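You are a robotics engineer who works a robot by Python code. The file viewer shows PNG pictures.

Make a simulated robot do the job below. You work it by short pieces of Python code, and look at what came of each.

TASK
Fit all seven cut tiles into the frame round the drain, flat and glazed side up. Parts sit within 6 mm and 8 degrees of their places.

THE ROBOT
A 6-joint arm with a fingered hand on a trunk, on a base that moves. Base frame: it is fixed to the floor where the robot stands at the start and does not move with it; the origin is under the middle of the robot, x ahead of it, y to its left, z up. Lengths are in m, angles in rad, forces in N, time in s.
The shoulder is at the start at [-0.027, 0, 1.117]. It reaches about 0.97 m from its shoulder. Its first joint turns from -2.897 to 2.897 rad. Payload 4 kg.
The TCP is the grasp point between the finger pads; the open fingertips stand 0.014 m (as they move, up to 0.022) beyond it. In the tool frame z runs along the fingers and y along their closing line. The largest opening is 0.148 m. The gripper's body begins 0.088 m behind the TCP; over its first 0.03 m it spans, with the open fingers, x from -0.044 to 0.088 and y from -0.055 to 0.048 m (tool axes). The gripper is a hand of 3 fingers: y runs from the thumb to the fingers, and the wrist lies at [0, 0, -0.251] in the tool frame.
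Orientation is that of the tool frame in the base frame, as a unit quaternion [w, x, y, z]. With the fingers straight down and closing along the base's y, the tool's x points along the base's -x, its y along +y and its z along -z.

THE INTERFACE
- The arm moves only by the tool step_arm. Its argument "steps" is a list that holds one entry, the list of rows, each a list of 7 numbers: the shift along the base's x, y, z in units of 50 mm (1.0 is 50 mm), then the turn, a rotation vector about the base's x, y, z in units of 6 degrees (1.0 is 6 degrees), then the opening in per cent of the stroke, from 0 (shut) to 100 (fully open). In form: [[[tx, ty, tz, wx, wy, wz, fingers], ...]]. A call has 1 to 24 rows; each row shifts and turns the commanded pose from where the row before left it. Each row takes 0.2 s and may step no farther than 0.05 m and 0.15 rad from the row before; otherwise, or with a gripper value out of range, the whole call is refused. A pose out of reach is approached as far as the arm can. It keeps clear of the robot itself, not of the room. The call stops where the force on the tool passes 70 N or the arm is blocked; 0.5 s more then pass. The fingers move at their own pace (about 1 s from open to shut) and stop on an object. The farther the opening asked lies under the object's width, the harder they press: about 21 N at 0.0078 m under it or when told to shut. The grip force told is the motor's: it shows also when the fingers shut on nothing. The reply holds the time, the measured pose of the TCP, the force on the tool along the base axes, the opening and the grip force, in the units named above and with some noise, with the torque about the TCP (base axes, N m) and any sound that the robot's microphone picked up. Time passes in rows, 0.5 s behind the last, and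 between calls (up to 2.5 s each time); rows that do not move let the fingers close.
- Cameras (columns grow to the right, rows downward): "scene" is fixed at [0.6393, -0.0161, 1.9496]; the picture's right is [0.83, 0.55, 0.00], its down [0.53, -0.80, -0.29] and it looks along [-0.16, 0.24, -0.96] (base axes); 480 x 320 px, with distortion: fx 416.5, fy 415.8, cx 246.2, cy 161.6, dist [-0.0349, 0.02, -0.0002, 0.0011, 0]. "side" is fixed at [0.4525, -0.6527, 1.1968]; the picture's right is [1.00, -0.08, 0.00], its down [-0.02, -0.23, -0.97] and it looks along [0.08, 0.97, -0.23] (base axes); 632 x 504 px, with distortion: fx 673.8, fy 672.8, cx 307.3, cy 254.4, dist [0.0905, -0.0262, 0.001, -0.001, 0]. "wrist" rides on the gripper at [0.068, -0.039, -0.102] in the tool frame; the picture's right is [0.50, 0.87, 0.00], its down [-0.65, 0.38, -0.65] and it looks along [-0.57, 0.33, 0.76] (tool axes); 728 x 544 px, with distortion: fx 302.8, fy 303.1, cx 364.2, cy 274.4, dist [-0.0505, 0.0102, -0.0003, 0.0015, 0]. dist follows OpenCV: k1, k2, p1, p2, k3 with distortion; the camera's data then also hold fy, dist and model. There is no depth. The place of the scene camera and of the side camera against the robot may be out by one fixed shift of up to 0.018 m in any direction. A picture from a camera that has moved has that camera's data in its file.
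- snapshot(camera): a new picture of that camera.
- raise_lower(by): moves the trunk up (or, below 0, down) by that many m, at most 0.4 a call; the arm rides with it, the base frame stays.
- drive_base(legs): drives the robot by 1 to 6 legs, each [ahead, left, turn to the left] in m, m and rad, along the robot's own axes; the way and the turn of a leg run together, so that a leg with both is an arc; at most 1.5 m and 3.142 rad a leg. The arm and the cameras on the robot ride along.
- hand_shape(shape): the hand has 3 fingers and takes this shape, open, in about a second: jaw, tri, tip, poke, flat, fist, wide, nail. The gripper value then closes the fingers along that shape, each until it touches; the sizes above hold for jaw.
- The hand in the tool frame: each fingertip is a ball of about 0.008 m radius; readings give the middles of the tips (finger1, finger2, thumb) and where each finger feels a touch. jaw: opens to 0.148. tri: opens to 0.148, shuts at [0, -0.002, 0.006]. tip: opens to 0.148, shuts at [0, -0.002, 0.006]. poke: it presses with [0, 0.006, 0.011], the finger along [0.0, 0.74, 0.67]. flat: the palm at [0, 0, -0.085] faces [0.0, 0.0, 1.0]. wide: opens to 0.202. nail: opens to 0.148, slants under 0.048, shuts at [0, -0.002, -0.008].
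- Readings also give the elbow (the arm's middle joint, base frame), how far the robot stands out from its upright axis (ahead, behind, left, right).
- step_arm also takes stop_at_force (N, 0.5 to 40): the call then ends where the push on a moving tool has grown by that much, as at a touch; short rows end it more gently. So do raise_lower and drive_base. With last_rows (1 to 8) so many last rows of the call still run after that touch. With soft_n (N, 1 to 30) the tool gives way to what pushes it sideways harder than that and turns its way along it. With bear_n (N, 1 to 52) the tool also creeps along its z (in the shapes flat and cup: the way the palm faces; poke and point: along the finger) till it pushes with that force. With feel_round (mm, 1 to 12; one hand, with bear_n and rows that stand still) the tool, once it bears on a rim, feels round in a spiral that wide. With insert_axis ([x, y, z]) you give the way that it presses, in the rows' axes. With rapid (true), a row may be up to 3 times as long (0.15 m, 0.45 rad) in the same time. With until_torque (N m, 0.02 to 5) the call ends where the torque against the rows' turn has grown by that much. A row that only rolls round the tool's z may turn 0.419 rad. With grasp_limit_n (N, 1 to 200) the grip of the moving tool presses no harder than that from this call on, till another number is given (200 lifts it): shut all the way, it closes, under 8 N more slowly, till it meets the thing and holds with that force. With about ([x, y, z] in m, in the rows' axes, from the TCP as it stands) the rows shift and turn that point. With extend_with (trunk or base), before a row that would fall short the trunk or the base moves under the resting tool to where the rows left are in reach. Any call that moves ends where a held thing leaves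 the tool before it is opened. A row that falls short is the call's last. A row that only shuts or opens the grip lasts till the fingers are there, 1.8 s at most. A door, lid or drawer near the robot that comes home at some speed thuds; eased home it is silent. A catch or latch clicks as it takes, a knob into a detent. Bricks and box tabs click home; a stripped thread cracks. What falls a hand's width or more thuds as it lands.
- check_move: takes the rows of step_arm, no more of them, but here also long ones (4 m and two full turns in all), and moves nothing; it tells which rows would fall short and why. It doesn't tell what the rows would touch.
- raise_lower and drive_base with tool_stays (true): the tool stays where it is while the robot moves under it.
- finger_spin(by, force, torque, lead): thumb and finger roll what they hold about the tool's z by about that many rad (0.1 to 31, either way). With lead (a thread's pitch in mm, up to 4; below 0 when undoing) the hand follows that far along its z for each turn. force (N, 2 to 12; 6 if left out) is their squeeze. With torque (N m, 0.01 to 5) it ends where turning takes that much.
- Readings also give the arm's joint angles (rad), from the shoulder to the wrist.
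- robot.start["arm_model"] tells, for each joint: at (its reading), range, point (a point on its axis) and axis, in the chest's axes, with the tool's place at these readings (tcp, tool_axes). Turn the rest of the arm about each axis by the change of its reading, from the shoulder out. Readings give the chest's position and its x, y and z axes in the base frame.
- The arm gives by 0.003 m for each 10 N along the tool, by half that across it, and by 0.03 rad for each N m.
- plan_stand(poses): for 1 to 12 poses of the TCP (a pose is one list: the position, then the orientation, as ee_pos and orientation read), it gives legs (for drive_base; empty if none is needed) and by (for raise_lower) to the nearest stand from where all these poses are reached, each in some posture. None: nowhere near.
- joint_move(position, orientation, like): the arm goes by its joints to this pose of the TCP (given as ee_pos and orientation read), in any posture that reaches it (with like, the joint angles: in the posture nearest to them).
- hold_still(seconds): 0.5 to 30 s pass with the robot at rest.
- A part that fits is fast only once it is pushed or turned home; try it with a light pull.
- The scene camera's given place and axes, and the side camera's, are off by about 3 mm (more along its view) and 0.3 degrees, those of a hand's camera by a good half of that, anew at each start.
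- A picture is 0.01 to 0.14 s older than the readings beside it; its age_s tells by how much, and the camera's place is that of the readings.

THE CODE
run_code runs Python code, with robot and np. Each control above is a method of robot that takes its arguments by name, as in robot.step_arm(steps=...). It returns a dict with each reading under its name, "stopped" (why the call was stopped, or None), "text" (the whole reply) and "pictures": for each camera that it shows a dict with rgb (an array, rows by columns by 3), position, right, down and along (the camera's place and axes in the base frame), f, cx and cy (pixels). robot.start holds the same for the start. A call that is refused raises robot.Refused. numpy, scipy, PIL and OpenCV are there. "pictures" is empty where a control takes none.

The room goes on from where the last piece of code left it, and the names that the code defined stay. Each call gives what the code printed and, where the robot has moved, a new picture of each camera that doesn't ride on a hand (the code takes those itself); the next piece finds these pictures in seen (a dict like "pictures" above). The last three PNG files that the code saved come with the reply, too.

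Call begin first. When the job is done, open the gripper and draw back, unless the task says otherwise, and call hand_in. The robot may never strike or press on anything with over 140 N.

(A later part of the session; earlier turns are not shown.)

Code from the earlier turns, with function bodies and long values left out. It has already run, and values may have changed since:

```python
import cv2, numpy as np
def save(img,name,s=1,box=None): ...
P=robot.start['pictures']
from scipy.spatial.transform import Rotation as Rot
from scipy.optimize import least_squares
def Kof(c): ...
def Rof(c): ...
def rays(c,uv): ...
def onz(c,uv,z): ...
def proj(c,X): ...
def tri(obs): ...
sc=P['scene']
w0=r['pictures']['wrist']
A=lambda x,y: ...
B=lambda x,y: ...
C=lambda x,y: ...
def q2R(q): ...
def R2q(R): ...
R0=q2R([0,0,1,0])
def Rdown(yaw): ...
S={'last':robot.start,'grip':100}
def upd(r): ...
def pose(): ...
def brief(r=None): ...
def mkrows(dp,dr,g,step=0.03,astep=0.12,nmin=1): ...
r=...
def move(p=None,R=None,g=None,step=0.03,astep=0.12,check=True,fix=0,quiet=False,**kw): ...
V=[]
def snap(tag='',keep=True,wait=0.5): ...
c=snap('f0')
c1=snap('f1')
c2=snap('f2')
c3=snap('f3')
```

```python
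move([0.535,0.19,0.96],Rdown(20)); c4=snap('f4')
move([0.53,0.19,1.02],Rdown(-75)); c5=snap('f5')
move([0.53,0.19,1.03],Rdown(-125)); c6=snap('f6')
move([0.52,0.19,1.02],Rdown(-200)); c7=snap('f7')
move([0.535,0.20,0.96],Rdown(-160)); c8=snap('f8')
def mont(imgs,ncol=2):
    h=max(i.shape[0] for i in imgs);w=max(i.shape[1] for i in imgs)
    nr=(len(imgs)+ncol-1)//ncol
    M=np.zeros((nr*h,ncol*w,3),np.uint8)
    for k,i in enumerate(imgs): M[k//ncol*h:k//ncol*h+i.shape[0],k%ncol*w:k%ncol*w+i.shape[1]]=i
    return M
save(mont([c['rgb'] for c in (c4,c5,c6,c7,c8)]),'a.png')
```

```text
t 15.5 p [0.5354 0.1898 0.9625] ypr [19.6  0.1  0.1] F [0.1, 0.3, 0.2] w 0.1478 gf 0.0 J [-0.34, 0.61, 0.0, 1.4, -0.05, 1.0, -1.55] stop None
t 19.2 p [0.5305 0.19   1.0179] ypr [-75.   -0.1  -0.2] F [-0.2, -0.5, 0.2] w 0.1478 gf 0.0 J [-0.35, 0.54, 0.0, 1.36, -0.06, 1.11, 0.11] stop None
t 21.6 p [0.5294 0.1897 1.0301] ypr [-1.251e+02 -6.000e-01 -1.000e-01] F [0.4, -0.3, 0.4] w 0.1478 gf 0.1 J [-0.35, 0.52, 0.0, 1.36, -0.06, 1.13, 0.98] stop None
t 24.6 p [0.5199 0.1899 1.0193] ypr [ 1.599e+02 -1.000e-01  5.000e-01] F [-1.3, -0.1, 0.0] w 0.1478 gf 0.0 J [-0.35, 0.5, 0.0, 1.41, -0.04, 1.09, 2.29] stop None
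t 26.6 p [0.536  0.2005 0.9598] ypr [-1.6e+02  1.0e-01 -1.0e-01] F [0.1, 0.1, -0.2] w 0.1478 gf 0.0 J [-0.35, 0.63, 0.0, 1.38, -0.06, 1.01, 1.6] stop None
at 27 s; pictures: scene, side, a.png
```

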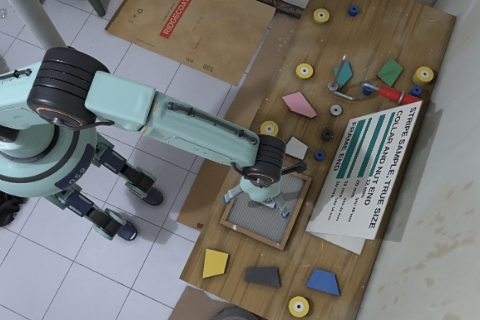

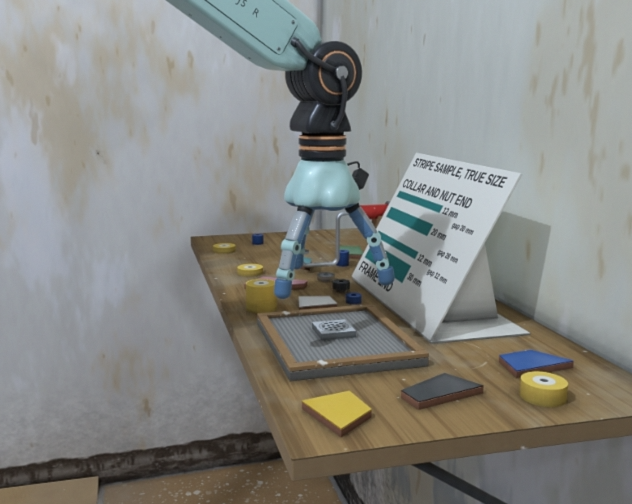

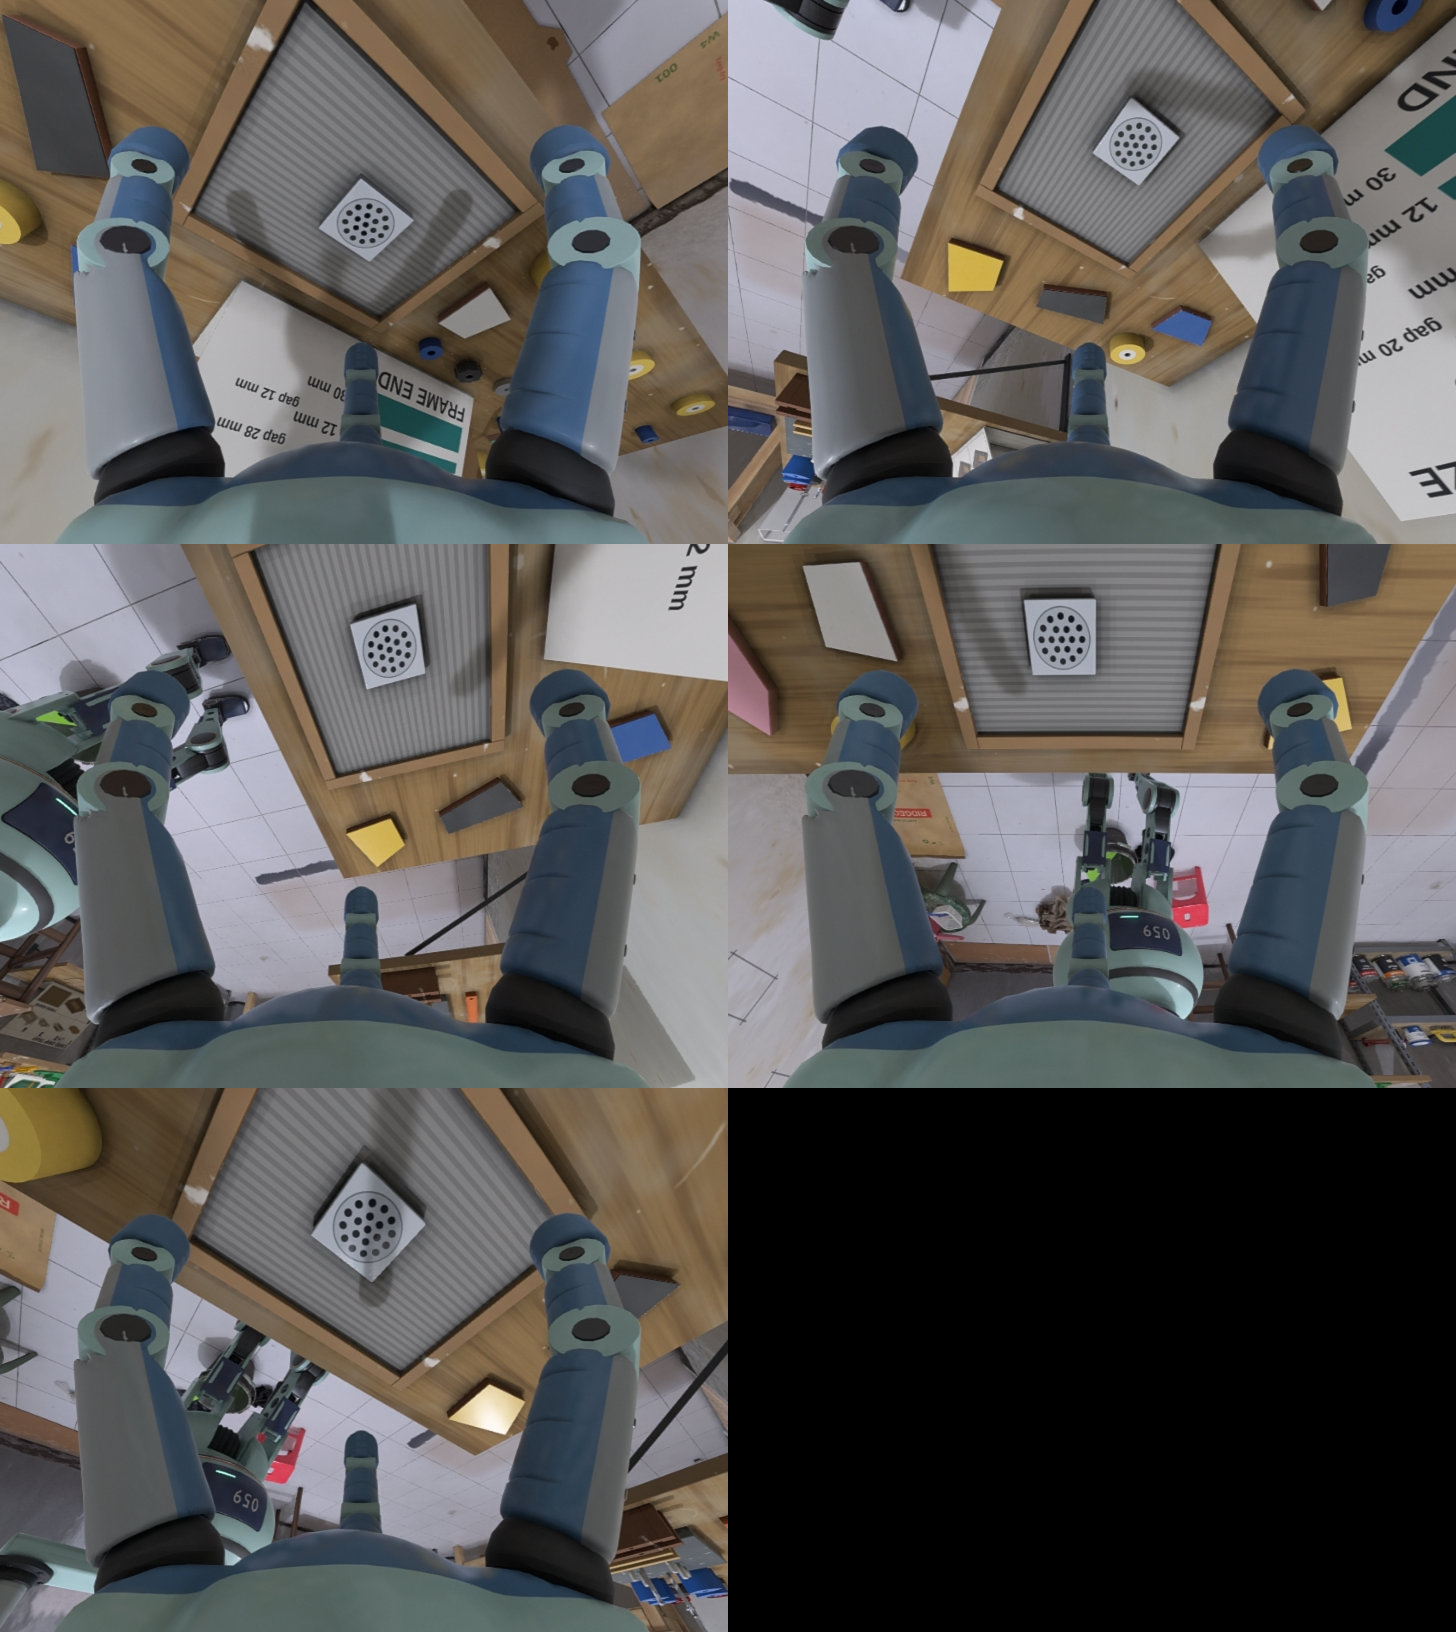

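```python
def ortho(c,cx,cy,z,half=0.13,res=0.0005,interp=cv2.INTER_CUBIC):
    # picture: up = +x, left = +y
    if np.isscalar(half): half=(half,half)
    nr=int(round(2*half[0]/res));nc=int(round(2*half[1]/res))
    xs=cx+half[0]-(np.arange(nr)+.5)*res; ys=cy+half[1]-(np.arange(nc)+.5)*res
    X,Y=np.meshgrid(xs,ys,indexing='ij')
    pts=np.c_[X.ravel(),Y.ravel(),np.full(X.size,z)]
    uv=proj(c,pts)
    q=(pts-np.array(c['position']))@Rof(c).T
    bad=(q[:,2]<0.01)|((q[:,0]**2+q[:,1]**2)>3.2*q[:,2]**2)
    uv[bad]=-10
    uv=uv.reshape(nr,nc,2).astype(np.float32)
    im=cv2.remap(c['rgb'],uv[...,0],uv[...,1],interp)
    f=lambda u,v:np.array([cx+half[0]-(np.asarray(v)+.5)*res,cy+half[1]-(np.asarray(u)+.5)*res]).T
    g=lambda xy:np.array([(cy+half[1]-np.asarray(xy)[...,1])/res-.5,(cx+half[0]-np.asarray(xy)[...,0])/res-.5]).T
    return im,f,g
for c in V:
    p,R=c['ee']; print(c['tag'],R.inv().apply(c['position']-p).round(4),R.inv().apply(c['along']).round(4),R.inv().apply(c['right']).round(4),c['rd']['robot x, y, heading'])
cen=[(0,(601/1.5,284/1.5)),(1,(548/1.5,218/1.5)),(2,(577/1.5,247/1.5)),(3,(500/1.5,247/1.5)),(4,(365,221)),(5,(1135-728,144)),(6,(390,648-544)),(7,(1061-728,638-544)),(8,(367,1228-1088))]
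Xd,e=tri([(V[i],np.array(uv)) for i,uv in cen]);print(Xd,e)
save(mont([ortho(c,Xd[0],Xd[1],Xd[2],0.035,0.0002)[0] for c in V],3),'a.png')
```

```text
f0 [ 0.0674 -0.0399 -0.1021] [-0.5653  0.3284  0.7568] [ 0.5004  0.8658 -0.0018] [-0.0017, -0.0013, 0.001]
f1 [ 0.0693 -0.0401 -0.1016] [-0.5654  0.3281  0.7567] [ 5.012e-01  8.653e-01 -6.000e-04] [-0.0017, -0.0013, 0.001]
f2 [ 0.0663 -0.0391 -0.1013] [-0.5654  0.3288  0.7565] [ 0.4997  0.8662 -0.003 ] [-0.0017, -0.0013, 0.001]
f3 [ 0.0678 -0.0387 -0.1014] [-0.5681  0.3269  0.7553] [4.994e-01 8.664e-01 7.000e-04] [-0.0017, -0.0013, 0.001]
f4 [ 0.0693 -0.0393 -0.1011] [-0.5665  0.3269  0.7565] [ 4.996e-01  8.662e-01 -3.000e-04] [-0.0017, -0.0013, 0.001]
f5 [ 0.0667 -0.0393 -0.1017] [-0.5672  0.3268  0.756 ] [ 0.4981  0.8671 -0.0012] [-0.0017, -0.0013, 0.001]
f6 [ 0.0675 -0.0396 -0.1034] [-0.5656  0.3278  0.7567] [0.5014 0.8653 0.    ] [-0.0017, -0.0013, 0.001]
f7 [ 0.0664 -0.0382 -0.1028] [-0.5647  0.3267  0.7578] [ 0.4987  0.8668 -0.0022] [-0.0017, -0.0013, 0.001]
f8 [ 0.0662 -0.0399 -0.1028] [-0.5658  0.3288  0.7562] [0.5024 0.8646 0.    ] [-0.0017, -0.0013, 0.001]
[0.55287693 0.21581615 0.88200312] [array([ 0.6, -0.5]), array([ 1.3, -0.6]), array([ 1.2, -2.6]), array([ 2.5, -0.8]), array([3.1, 3. ]), array([3. , 0.3]), array([1.9, 1.4]), array([ 4.3, -0.7]), array([ 4.8, -0.2])]
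at 27 s; pictures: a.png
```

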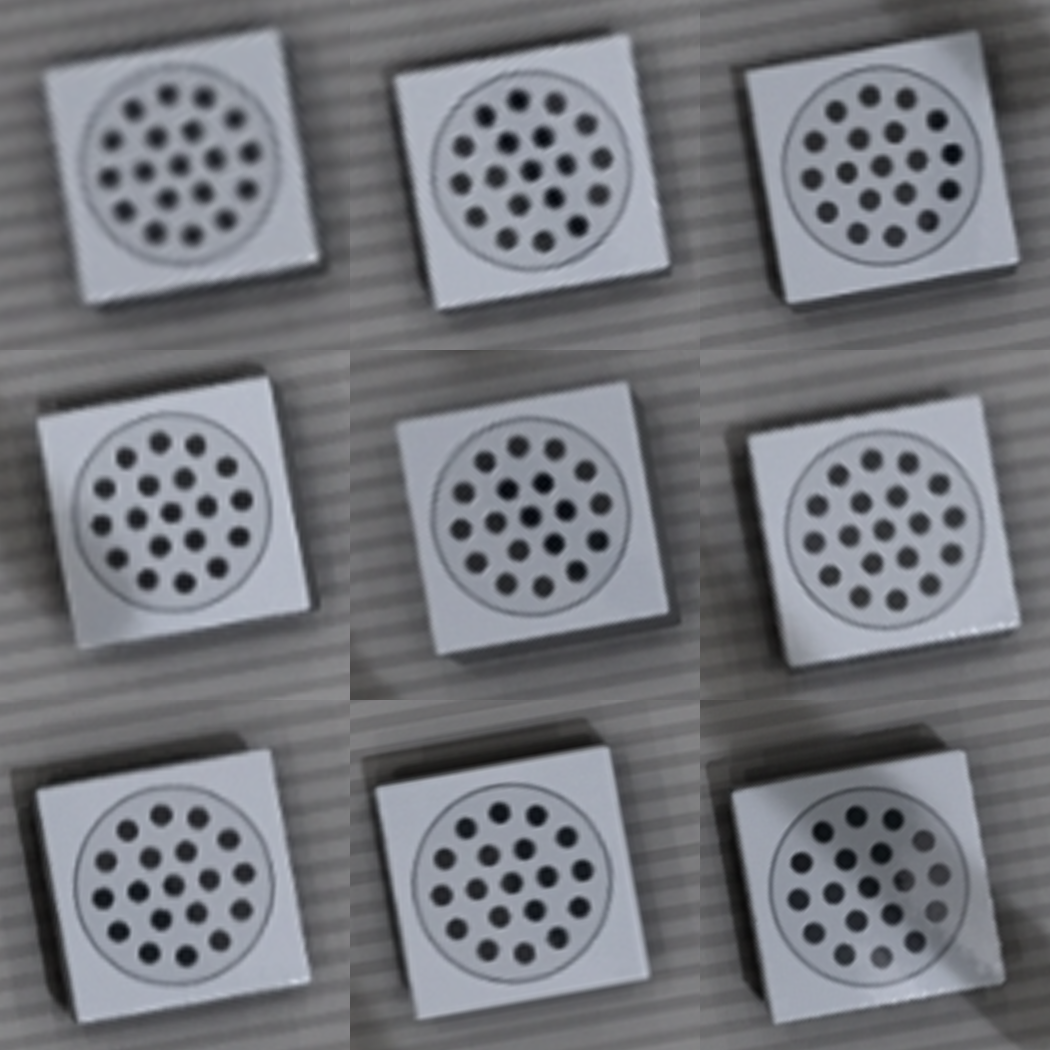

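```python
from scipy import ndimage as ndi
def holes(c,X=None):
    X=Xd if X is None else X
    im,f,g=ortho(c,X[0],X[1],X[2],0.03,0.0002)
    gr=cv2.cvtColor(im,cv2.COLOR_RGB2GRAY).astype(float)
    L=ndi.gaussian_laplace(np.log(gr+20),7)
    mx=(L==ndi.maximum_filter(L,21))
    vs,us=np.nonzero(mx); o=np.argsort(-L[vs,us])
    pts=[]
    for k in o:
        u,v=us[k],vs[k]
        if np.hypot(u-150,v-150)>92: continue
        du=(L[v,u-1]-L[v,u+1])/(2*(L[v,u-1]-2*L[v,u]+L[v,u+1]));dv=(L[v-1,u]-L[v+1,u])/(2*(L[v-1,u]-2*L[v,u]+L[v+1,u]))
        pts.append((u+du,v+dv))
        if len(pts)==19:break
    pts=np.array(pts); return f(pts[:,0],pts[:,1])
H=[holes(c) for c in V]
ref=H[2]-H[2].mean(0)
tracks=[[] for i in range(19)]
for i,h in enumerate(H):
    d=np.linalg.norm((h-h.mean(0))[None]-ref[:,None],axis=2)
    print(i,h.mean(0).round(4),d.min(1).max().round(4))
    for k in range(19):
        tracks[k].append((i,proj(V[i],[*h[d[k].argmin()],Xd[2]])[0]))
# extra features: template matching in top views
def handmask(c):
    m=np.ones((544,728),np.uint8)
    for poly in ([(100,120),(195,120),(195,260),(230,440),(230,544),(60,544),(65,240)],[(525,120),(620,120),(648,240),(640,544),(480,544),(490,430),(535,260)],[(338,338),(385,338),(390,440),(335,440)],[(40,544),(90,490),(220,455),(335,435),(390,435),(490,455),(620,490),(680,544)]):
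        cv2.fillPoly(m,[np.array(poly)],0)
    return m
HM=handmask(None)
sift=cv2.SIFT_create(3000,contrastThreshold=0.015)
def feats(c,z=0.868,cx=0.6,cy=0.2,half=(0.25,0.3)):
    im,f,g=ortho(c,cx,cy,z,half,0.0006)
    cm=dict(c);cm['rgb']=HM*255
    m=ortho(cm,cx,cy,z,half,0.0006,cv2.INTER_NEAREST)[0]; m=cv2.erode(m,np.ones((15,15),np.uint8))
    kp,de=sift.detectAndCompute(cv2.cvtColor(im,cv2.COLOR_RGB2GRAY),m)
    keep=[i for i,k in enumerate(kp) if k.size<14]
    uv=np.array([kp[i].pt for i in keep]);xy=f(uv[:,0],uv[:,1])
    return xy,proj(c,np.c_[xy,np.full(len(xy),z)]),de[keep]
F=[feats(c) for c in V]
pairs=[]
for i in range(9):
    for j in range(i+1,9):
        m=cv2.BFMatcher().knnMatch(F[i][2],F[j][2],k=2)
        for a,b in m:
            if a.distance<0.7*b.distance and np.linalg.norm(F[i][0][a.queryIdx]-F[j][0][a.trainIdx])<0.012 and np.linalg.norm(F[i][0][a.queryIdx]-Xd[:2])>0.02:
                pairs.append([(i,F[i][1][a.queryIdx]),(j,F[j][1][a.trainIdx])])
print(len(pairs))
```

```text
0 [0.5548 0.2148] 0.0002
1 [0.5537 0.2145] 0.0002
2 [0.5546 0.2144] 0.0
3 [0.5553 0.2164] 0.0003
4 [0.5545 0.2146] 0.0002
5 [0.5518 0.2139] 0.0003
6 [0.5507 0.2161] 0.0002
7 [0.5512 0.2184] 0.0002
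8 [0.5505 0.217 ] 0.0004
1290
at 27 s; pictures: none, as the robot has not moved
```

```python
RC0=np.array([[0.5,0.866,0],[-0.656,0.379,-0.653],[-0.566,0.327,0.757]]);u,s,vt=np.linalg.svd(RC0);RC0=u@vt
def corr(c,x,mode):
    d=dict(c)
    if mode=='cam':
        R=Rof(c); R2=Rot.from_rotvec(x[3:6]).as_matrix()@R; p=c['position']+R.T@x[:3]
    else:
        pe,Re=c['ee']; Re=Re.as_matrix()
        R=RC0@Re.T; R2=Rot.from_rotvec(x[3:6]).as_matrix()@R; p=pe+Re@np.array([0.068,-0.039,-0.102])+R.T@x[:3]
    d['position']=p;d['right'],d['down'],d['along']=R2
    return d
def prep(trs):
    vi=np.array([i for t in trs for i,uv in t]);ti=np.array([k for k,t in enumerate(trs) for _ in t]);uv=np.array([uv for t in trs for i,uv in t])
    n=cv2.undistortPointsIter(uv.reshape(-1,1,2),Kof(w0),np.array(w0['dist']),None,None,(3,50,1e-9)).reshape(-1,2)
    return vi,ti,np.c_[n,np.ones(len(n))]
def resid(cams,D):
    vi,ti,n=D
    Rs=np.array([[c['right'],c['down'],c['along']] for c in cams])[vi];ps=np.array([c['position'] for c in cams])[vi]
    d=np.einsum('ni,nij->nj',n,Rs);d/=np.linalg.norm(d,axis=1)[:,None]
    M=np.eye(3)-d[:,:,None]*d[:,None,:]
    Aa=np.zeros((ti.max()+1,3,3));bb=np.zeros((ti.max()+1,3))
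    np.add.at(Aa,ti,M);np.add.at(bb,ti,np.einsum('nij,nj->ni',M,ps))
    X=np.linalg.solve(Aa,bb[...,None])[...,0]
    q=np.einsum('nij,nj->ni',Rs,X[ti]-ps)
    return (q[:,:2]/q[:,2:]-n[:,:2])*303,X
D=prep(tracks+pairs)
for mode in('cam','ee'):
    f=lambda x:resid([corr(c,x,mode) for c in V[:9]],D)[0].ravel()
    s=least_squares(f,np.zeros(6),loss='soft_l1',f_scale=0.5,x_scale=[.001]*3+[.003]*3)
    e,X=resid([corr(c,s.x,mode) for c in V[:9]],D)
    print(mode,s.x.round(4),'holes rms',np.sqrt((e[:171]**2).mean()).round(2),'pairs med',np.median(np.abs(e[171:])).round(2),X[:19].mean(0).round(4))
    print([e[:171][D[0][:171]==i].mean(0).round(1).tolist() for i in range(9)])
    globals()['x_'+mode]=s.x
```

```text
cam [ 0.0018 -0.0065  0.0054  0.0019 -0.0026  0.0031] holes rms 0.59 pairs med 0.21 [0.5528 0.2163 0.873 ]
[[-0.2, -0.4], [-0.2, 0.9], [-0.2, -1.4], [0.5, 0.5], [0.2, 1.0], [0.3, -0.3], [-0.1, 0.6], [0.6, -0.7], [0.3, -0.2]]
ee [ 0.0022  0.0069 -0.0099  0.0015  0.0035 -0.0052] holes rms 0.69 pairs med 0.24 [0.5539 0.2167 0.8915]
[[-0.0, -0.3], [-0.2, -0.4], [-0.2, 0.6], [-0.2, 1.4], [0.7, -1.3], [0.3, 1.1], [0.4, -0.2], [0.6, -0.2], [-1.3, -0.2]]
at 27 s; pictures: none, as the robot has not moved
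```

```python
def avgcam(c,x,wc=0.5):
    a=corr(c,x,'cam');b=corr(c,x,'ee')
    d=dict(a);d['position']=wc*a['position']+(1-wc)*b['position']
    R=wc*Rof(a)+(1-wc)*Rof(b);u,s_,vt=np.linalg.svd(R);d['right'],d['down'],d['along']=u@vt
    return d
for wc in(0,0.25,0.5,0.75,1):
    f=lambda x:np.r_[resid([avgcam(c,x,wc) for c in V[:9]],D)[0].ravel(),(RC0.T@x[:3])[2]/0.0001]
    s=least_squares(f,np.zeros(6),loss='soft_l1',f_scale=0.5,x_scale=[.001]*3+[.003]*3)
    e,X=resid([avgcam(c,s.x,wc) for c in V[:9]],D)
    print(wc,s.x.round(4),'holes rms',np.sqrt((e[:171]**2).mean()).round(2),'pairs med',np.median(np.abs(e[171:])).round(3),X[:19].mean(0).round(4))
    if wc==0.5: XC=s.x
def cam(c): return avgcam(c,XC,0.5)
def pert(c,y):
    d=dict(c);d['position']=c['position']+y[:3];d['right'],d['down'],d['along']=Rot.from_rotvec(y[3:]).as_matrix()@Rof(c);return d
C0=[cam(c) for c in V[:9]]
f=lambda y:np.r_[resid([pert(c,y[6*i:6*i+6]) for i,c in enumerate(C0)],D)[0].ravel(),(y.reshape(-1,6)/np.array([.0005]*3+[.001]*3)).ravel()*0.5]
s=least_squares(f,np.zeros(54),loss='soft_l1',f_scale=0.4,x_scale=([.001]*3+[.003]*3)*9)
C1=[pert(c,s.x[6*i:6*i+6]) for i,c in enumerate(C0)]
e,X=resid(C1,D);print(np.sqrt((e[:171]**2).mean()).round(2),np.median(np.abs(e[171:])).round(3),X[:19].mean(0).round(4));print((s.x.reshape(-1,6)*1000).round(1))
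Xd=X[:19].mean(0)
h,b=np.histogram(X[19:,2],np.arange(0.85,0.895,0.001));print([(round(float(bb)+.0005,4),int(hh)) for hh,bb in zip(h,b)])
save(mont([ortho(C1[i],0.555,0.195,Xd[2],0.13,0.0004)[0] for i in (0,2,3,6)],2),'a.png')
```

```text
0 [ 0.0023 -0.0009 -0.0007  0.0013  0.0036 -0.0055] holes rms 0.69 pairs med 0.241 [0.5539 0.2167 0.8796]
0.25 [ 0.0021 -0.0009 -0.0008  0.0016  0.002  -0.0033] holes rms 0.5 pairs med 0.193 [0.5536 0.2166 0.8803]
0.5 [ 0.002  -0.001  -0.0009  0.002   0.0005 -0.0014] holes rms 0.4 pairs med 0.171 [0.5533 0.2165 0.8807]
0.75 [ 0.0019 -0.0011 -0.0009  0.002  -0.001   0.0008] holes rms 0.44 pairs med 0.182 [0.5531 0.2164 0.881 ]
1 [ 0.0018 -0.0011 -0.001   0.002  -0.0027  0.0033] holes rms 0.59 pairs med 0.206 [0.5528 0.2163 0.8813]
0.12 0.091 [0.5534 0.2164 0.8804]
[[ 0.1 -0.3 -0.5 -0.1 -0.7  1.1]
 [ 0.5  0.1 -0.3 -0.9  0.6 -0.6]
 [-0.6 -0.2 -0.   1.3  0.1 -0.3]
 [-0.2  0.4  0.2  0.2 -0.1  1. ]
 [-0.5  0.3 -0.1 -0.5  2.1 -0.5]
 [-0.1  0.   0.8  0.1 -0.1 -1.3]
 [ 0.2 -0.1  0.1 -0.2 -0.5  1.8]
 [ 0.5 -0.4  0.4 -0.1 -0.3 -0.1]
 [-0.   0.3 -0.2  0.7  0.7  0.3]]
[(0.8505, 6), (0.8515, 2), (0.8525, 3), (0.8535, 7), (0.8545, 5), (0.8555, 7), (0.8565, 11), (0.8575, 26), (0.8585, 49), (0.8595, 46), (0.8605, 32), (0.8615, 28), (0.8625, 20), (0.8635, 22), (0.8645, 10), (0.8655, 11), (0.8665, 12), (0.8675, 23), (0.8685, 23), (0.8695, 32), (0.8705, 54), (0.8715, 53), (0.8725, 41), (0.8735, 57), (0.8745, 56), (0.8755, 80), (0.8765, 201), (0.8775, 45), (0.8785, 23), (0.8795, 27), (0.8805, 72), (0.8815, 24), (0.8825, 20), (0.8835, 11), (0.8845, 12), (0.8855, 7), (0.8865, 4), (0.8875, 5), (0.8885, 9), (0.8895, 6), (0.8905, 6), (0.8915, 4), (0.8925, 10), (0.8935, 6), (0.8945, 8)]
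at 27 s; pictures: a.png
```

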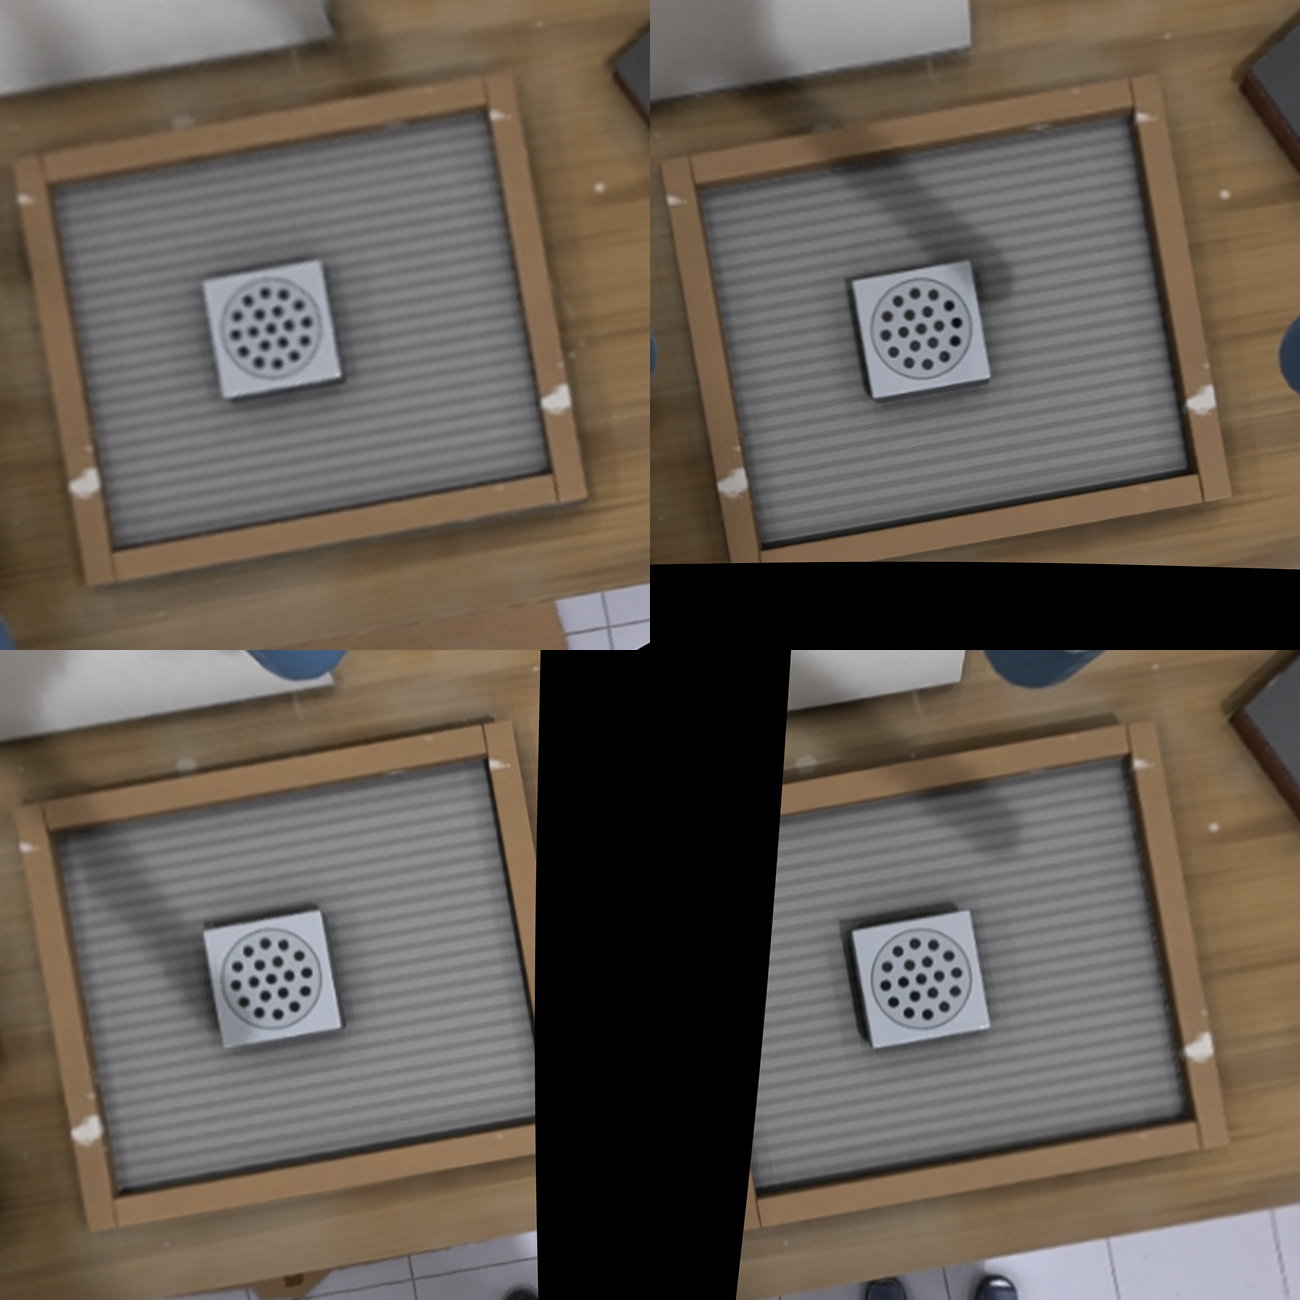

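```python
move([0.48,0.10,1.14],Rdown(-200))
c=snap('body',keep=False)
save(c['rgb'],'a.png',1.5)
save(P['scene']['rgb'],'b.png',4,(0,0,260,320))
print(S['last']['text'])
for z in (0.0,0.5,0.8,0.9,1.0,1.2):
    print(z,onz(sc,[(97,150),(80,172),(160,195),(135,232),(62,62),(35,0)],z)[:,:2].round(2).tolist())
```

```text
t 29.2 p [0.4792 0.0989 1.1412] ypr [160.3   0.2  -0.2] F [-0.7, -0.3, -0.2] w 0.1478 gf 0.1 J [-0.21, 0.24, 0.0, 1.47, -0.03, 1.29, 2.14] stop None
t: 29.7
ee_pos: [0.4794, 0.0991, 1.1411]
orientation: [0.001, 0.985, -0.172, -0.001]
ft_force: [0.0, 0.2, -0.4]
mean force: [-0.12, 0.05, 0.23]
moment: [0.0, 0.01, -0.02]
gripper_width: 0.1478
gripper_force: 0.1
shape: jaw
fingertips: [[0.0705, 0.0408, 0.0062], [-0.0713, 0.0411, 0.0057], [-0.0002, -0.0818, 0.0059]]
joint angles: [-0.211, 0.243, 0.0, 1.473, -0.031, 1.29, 2.136]
elbow: [0.1456, 0.0262, 1.4505]
trunk travel left (down, up): [-0.268, 0.049]
robot x, y, heading: [-0.0017, -0.0013, 0.001]
stands out: [0.587, 0.283, 0.358, 0.26]
chest position: [-0.0556, 0.0003, 1.122]
chest axes: [[0.9902, 0.0, -0.1397], [0.0, 1.0, -0.0001], [0.1397, 0.0001, 0.9902]]
0.0 [[-0.34, 0.12], [-0.34, -0.01], [0.06, 0.11], [0.07, -0.09], [-0.82, 0.4], [-1.21, 0.62]]
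0.5 [[-0.09, 0.09], [-0.09, -0.01], [0.21, 0.08], [0.21, -0.07], [-0.45, 0.29], [-0.74, 0.45]]
0.8 [[0.06, 0.07], [0.06, -0.01], [0.3, 0.06], [0.3, -0.06], [-0.22, 0.23], [-0.45, 0.36]]
0.9 [[0.11, 0.06], [0.11, -0.01], [0.33, 0.05], [0.33, -0.06], [-0.15, 0.21], [-0.36, 0.32]]
1.0 [[0.16, 0.05], [0.16, -0.01], [0.36, 0.05], [0.36, -0.05], [-0.07, 0.19], [-0.26, 0.29]]
1.2 [[0.26, 0.04], [0.26, -0.01], [0.42, 0.03], [0.42, -0.05], [0.08, 0.14], [-0.07, 0.23]]
at 30 s; pictures: scene, side, a.png, b.png
```

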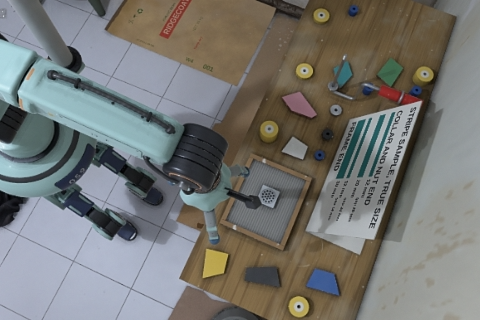

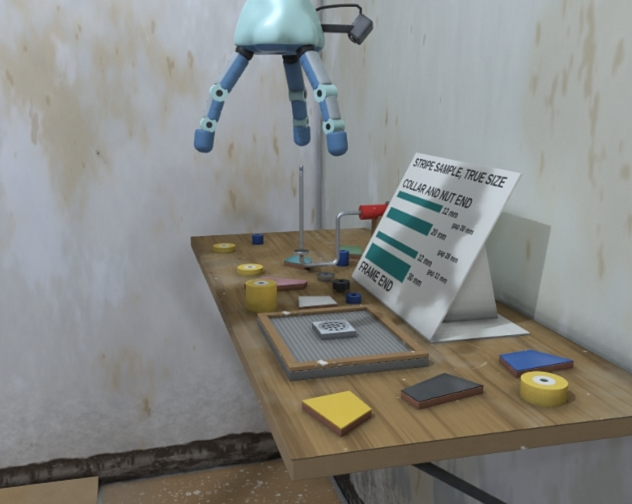

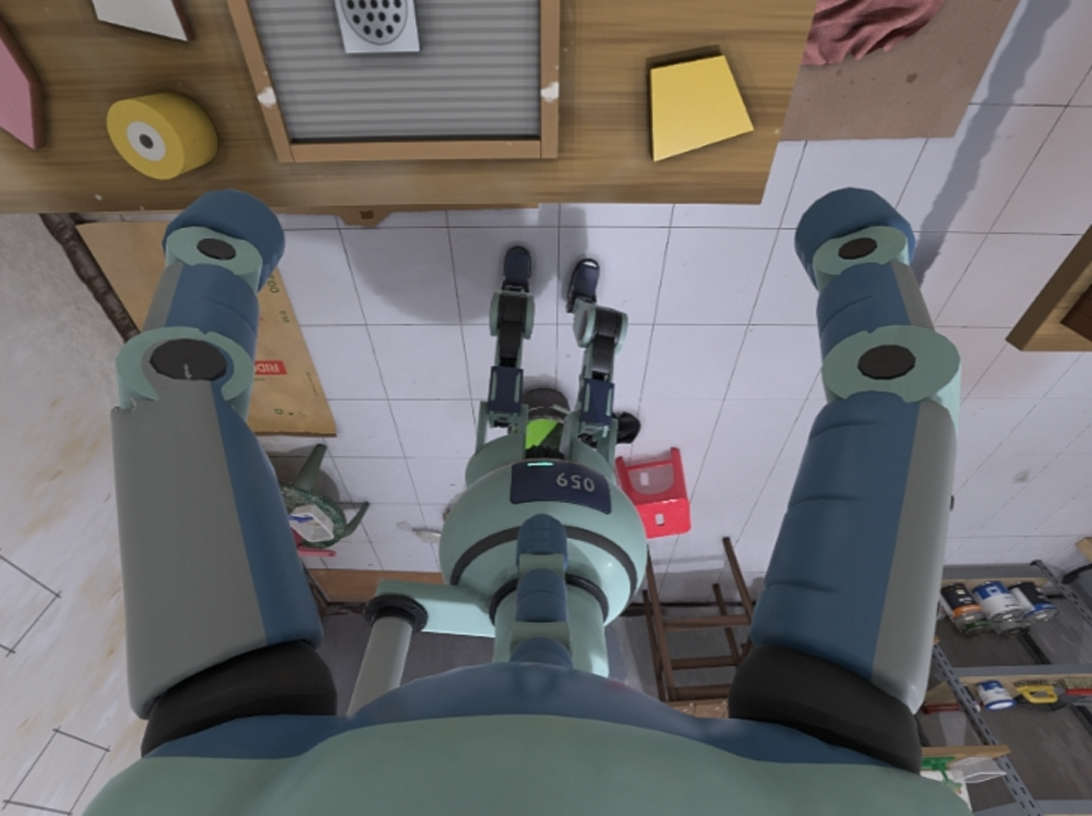

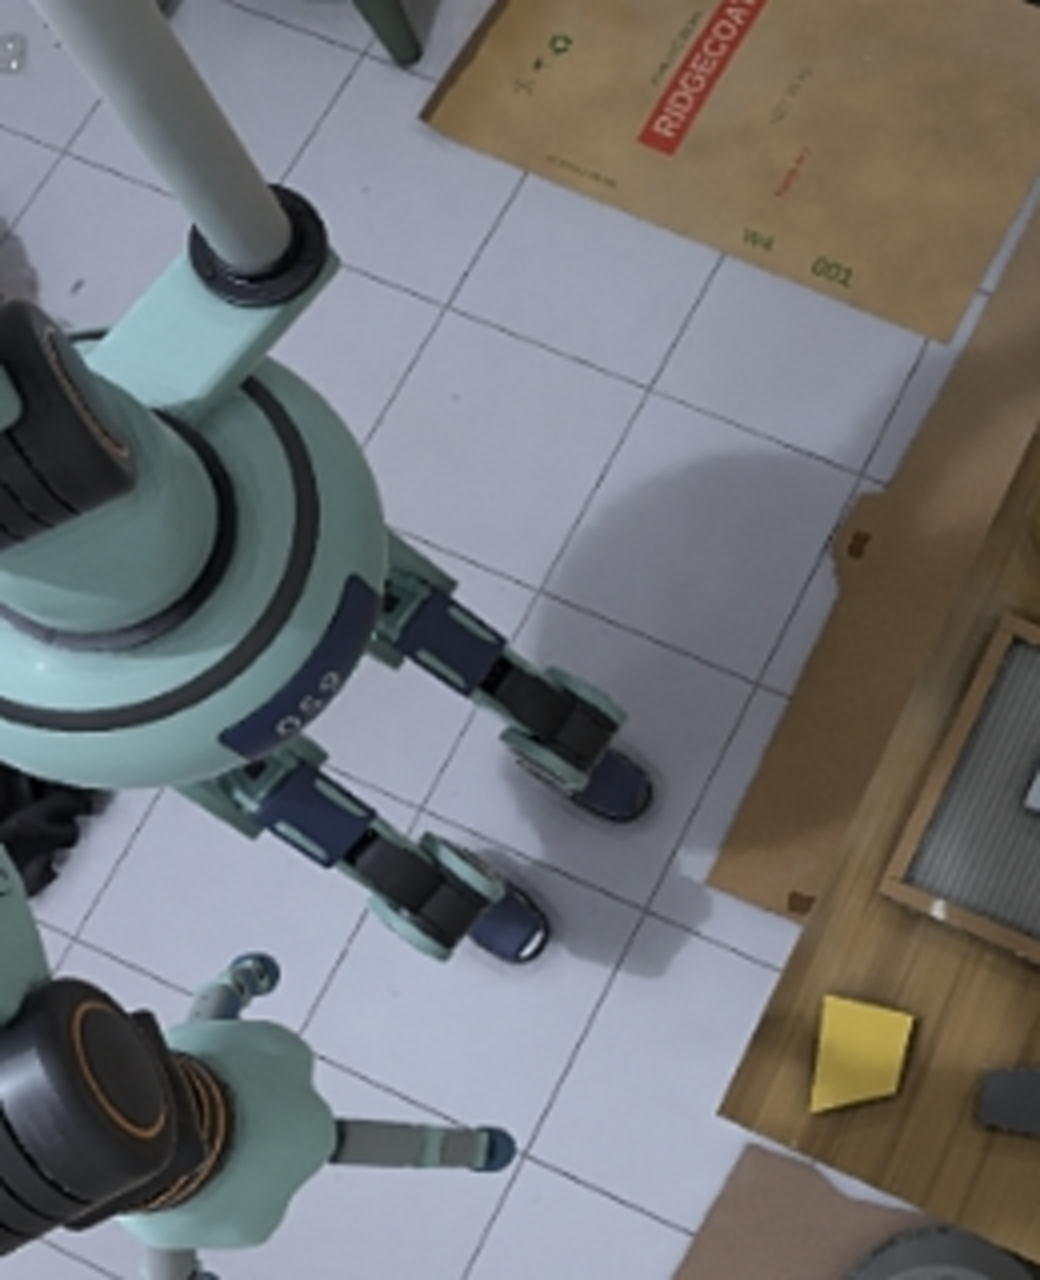

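```python
move([0.53,0.02,1.02],Rdown(-100)); c1=snap('yellow')
move([0.54,0.0,0.97],Rdown(-30)); c2=snap('yellow')
move([0.54,0.02,0.98],Rdown(50)); c3=snap('yellow')
move([0.40,0.05,1.16],Rdown(-20))
r=upd(robot.drive_base(legs=[[0.18,0.0,0.0]])); print(r['text'])
save(mont([c['rgb'] for c in (c1,c2,c3)]),'a.png')
```

```text
t 33.0 p [0.5327 0.0193 1.0192] ypr [-1.002e+02  2.000e-01  1.000e-01] F [0.3, 0.0, -0.9] w 0.1478 gf 0.0 J [-0.04, 0.45, 0.0, 1.5, -0.0, 1.05, 0.22] stop None
t 36.1 p [0.5397 0.0016 0.9689] ypr [-29.5   0.2   0.2] F [0.8, 0.5, -0.4] w 0.1478 gf 0.1 J [0.0, 0.53, 0.0, 1.52, 0.0, 0.96, -1.05] stop None
t 39.5 p [0.5386 0.0192 0.9807] ypr [49.6  0.3 -0.1] F [0.7, -0.6, -0.3] w 0.1478 gf 0.0 J [-0.04, 0.51, 0.0, 1.51, -0.01, 0.99, -2.4] stop None
t 42.6 p [0.4005 0.0498 1.1603] ypr [-20.3  -0.4  -0.2] F [0.2, 0.0, -0.2] w 0.1478 gf 0.1 J [-0.13, -0.0, 0.0, 1.76, -0.03, 1.24, -1.08] stop None
t: 44.4
ee_pos: [0.5778, 0.0487, 1.1597]
orientation: [0.002, 0.176, 0.984, -0.001]
ft_force: [0.3, -0.8, -1.1]
moment: [0.01, 0.03, 0.01]
gripper_width: 0.1478
gripper_force: 0.1
shape: jaw
fingertips: [[0.0705, 0.0408, 0.0062], [-0.0713, 0.0411, 0.0057], [-0.0002, -0.0818, 0.0059]]
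joint angles: [-0.134, -0.002, 0.0, 1.754, -0.024, 1.246, -1.08]
elbow: [0.2418, 0.0035, 1.4851]
trunk travel left (down, up): [-0.268, 0.049]
robot x, y, heading: [0.1827, -0.0006, -0.0]
stands out: [0.492, 0.283, 0.358, 0.26]
chest position: [0.1211, -0.0005, 1.1216]
chest axes: [[0.9901, -0.0032, -0.14], [0.0032, 1.0, 0.0], [0.14, -0.0005, 0.9902]]
at 44 s; pictures: scene, side, a.png
```

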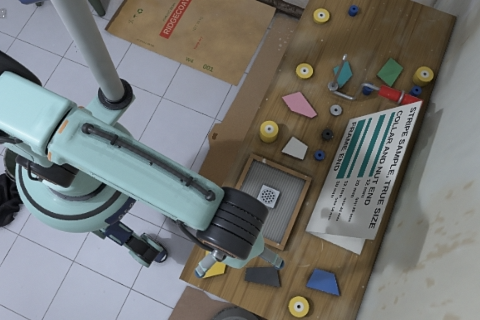

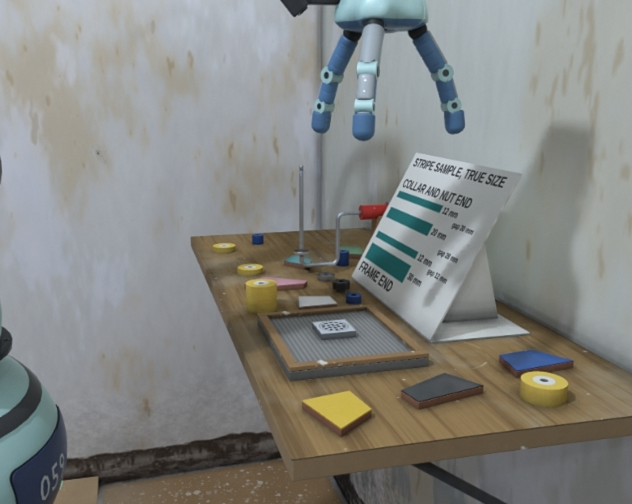

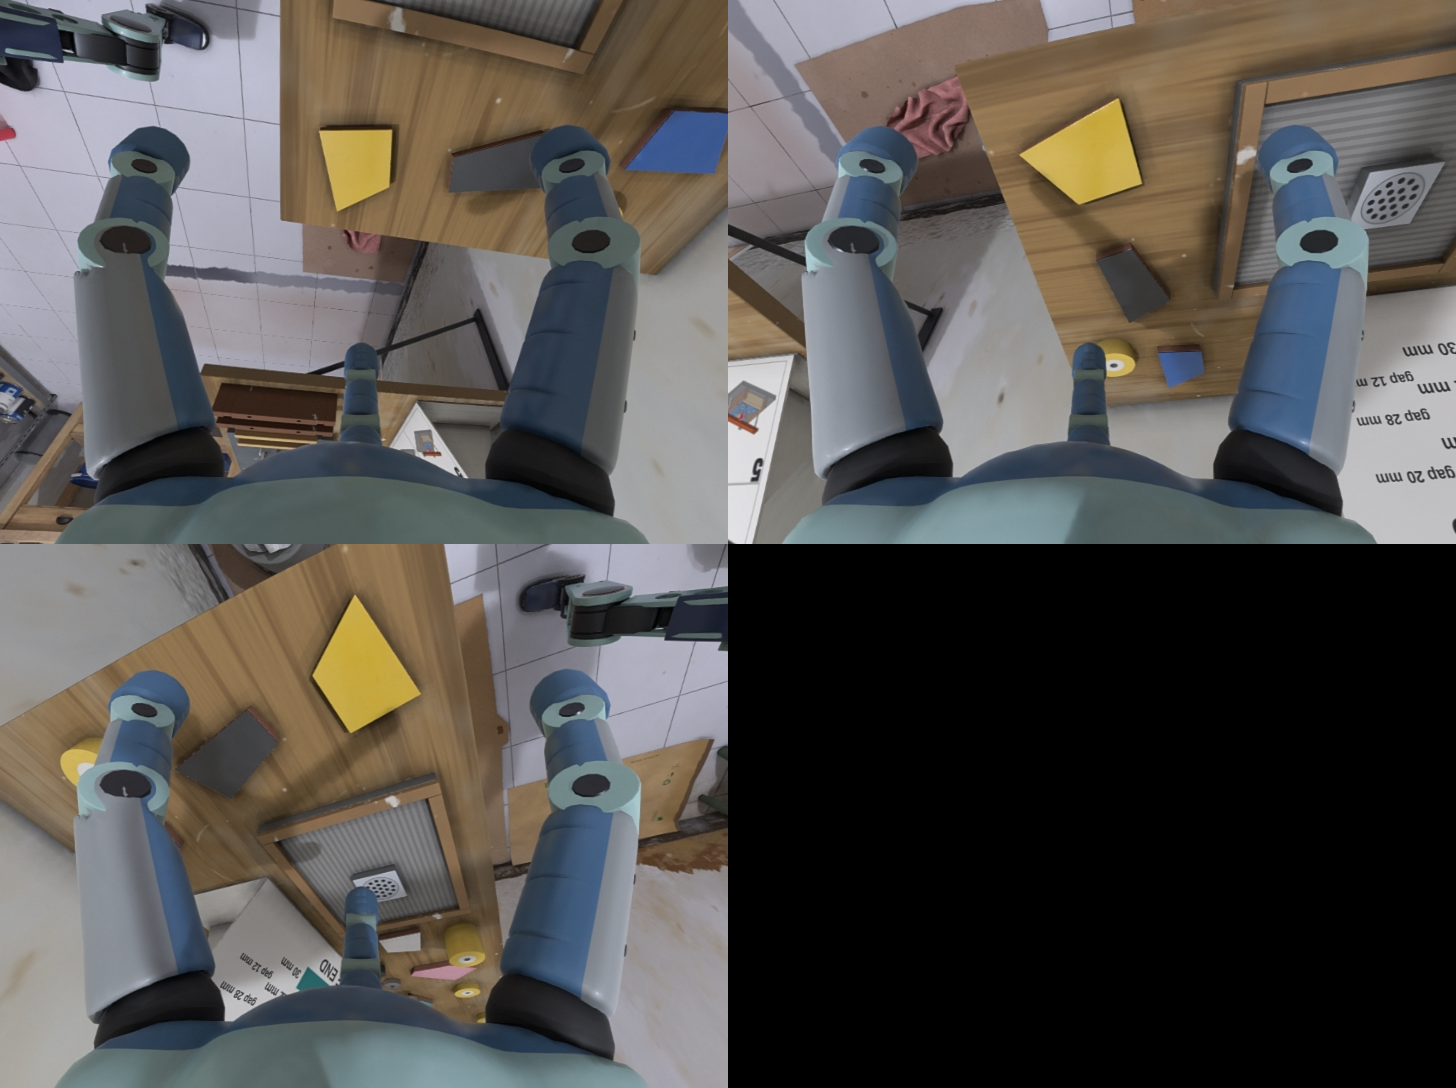

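```python
cs=[]
move([0.66,0.04,1.05],Rdown(-30))
move([0.66,0.04,0.98],Rdown(-30)); cs.append(snap('grey'))
move([0.655,0.035,0.99],Rdown(-130)); cs.append(snap('grey'))
move([0.655,0.04,0.98],Rdown(60)); cs.append(snap('grey'))
move([0.765,0.07,0.99],Rdown(30)); cs.append(snap('blue'))
move([0.765,0.07,0.98],Rdown(-20)); cs.append(snap('blue'))
save(mont([c['rgb'] for c in cs]),'a.png')
```

```text
t 45.9 p [0.661  0.0409 1.0495] ypr [-30.    0.1  -0.1] F [0.2, 0.6, 0.8] w 0.1478 gf 0.0 J [-0.09, 0.3, 0.0, 1.66, -0.02, 1.04, -0.96] stop None
t 46.9 p [0.6587 0.0407 0.9809] ypr [-30.   -0.2  -0.1] F [0.2, 0.4, -0.4] w 0.1478 gf 0.0 J [-0.09, 0.38, 0.0, 1.75, -0.02, 0.87, -0.96] stop None
t 50.8 p [0.6563 0.0321 0.9891] ypr [-130.2   -0.     0.3] F [0.9, -0.8, -0.3] w 0.1478 gf 0.0 J [-0.07, 0.36, 0.0, 1.74, -0.01, 0.89, 0.77] stop None
CHECK: would fall short: row 16, 17, 18, 19, 20 (row 16: joint 6 at its end (1 is at the shoulder); short by 0.002 m and 0.14 rad; another posture of the arm reaches the last pose; with extend_with the robot looks for a place from which the rows are in reach)
fingertips at the last pose, as now bent (base frame): [[0.583, 0.0, 0.973], [0.654, 0.123, 0.974], [0.725, 0.0, 0.974]]
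t 56.9 p [0.7635 0.0719 0.9896] ypr [30.1  0.1 -0.1] F [0.1, -0.3, 0.1] w 0.1478 gf 0.0 J [-0.12, 0.64, 0.0, 1.25, -0.02, 1.12, -1.97] stop None
t 59.3 p [0.766  0.0699 0.9799] ypr [-20.   -0.3  -0.2] F [-0.5, -0.6, 0.2] w 0.1478 gf 0.0 J [-0.12, 0.65, 0.0, 1.26, -0.02, 1.09, -1.09] stop None
at 60 s; pictures: scene, side, a.png
```

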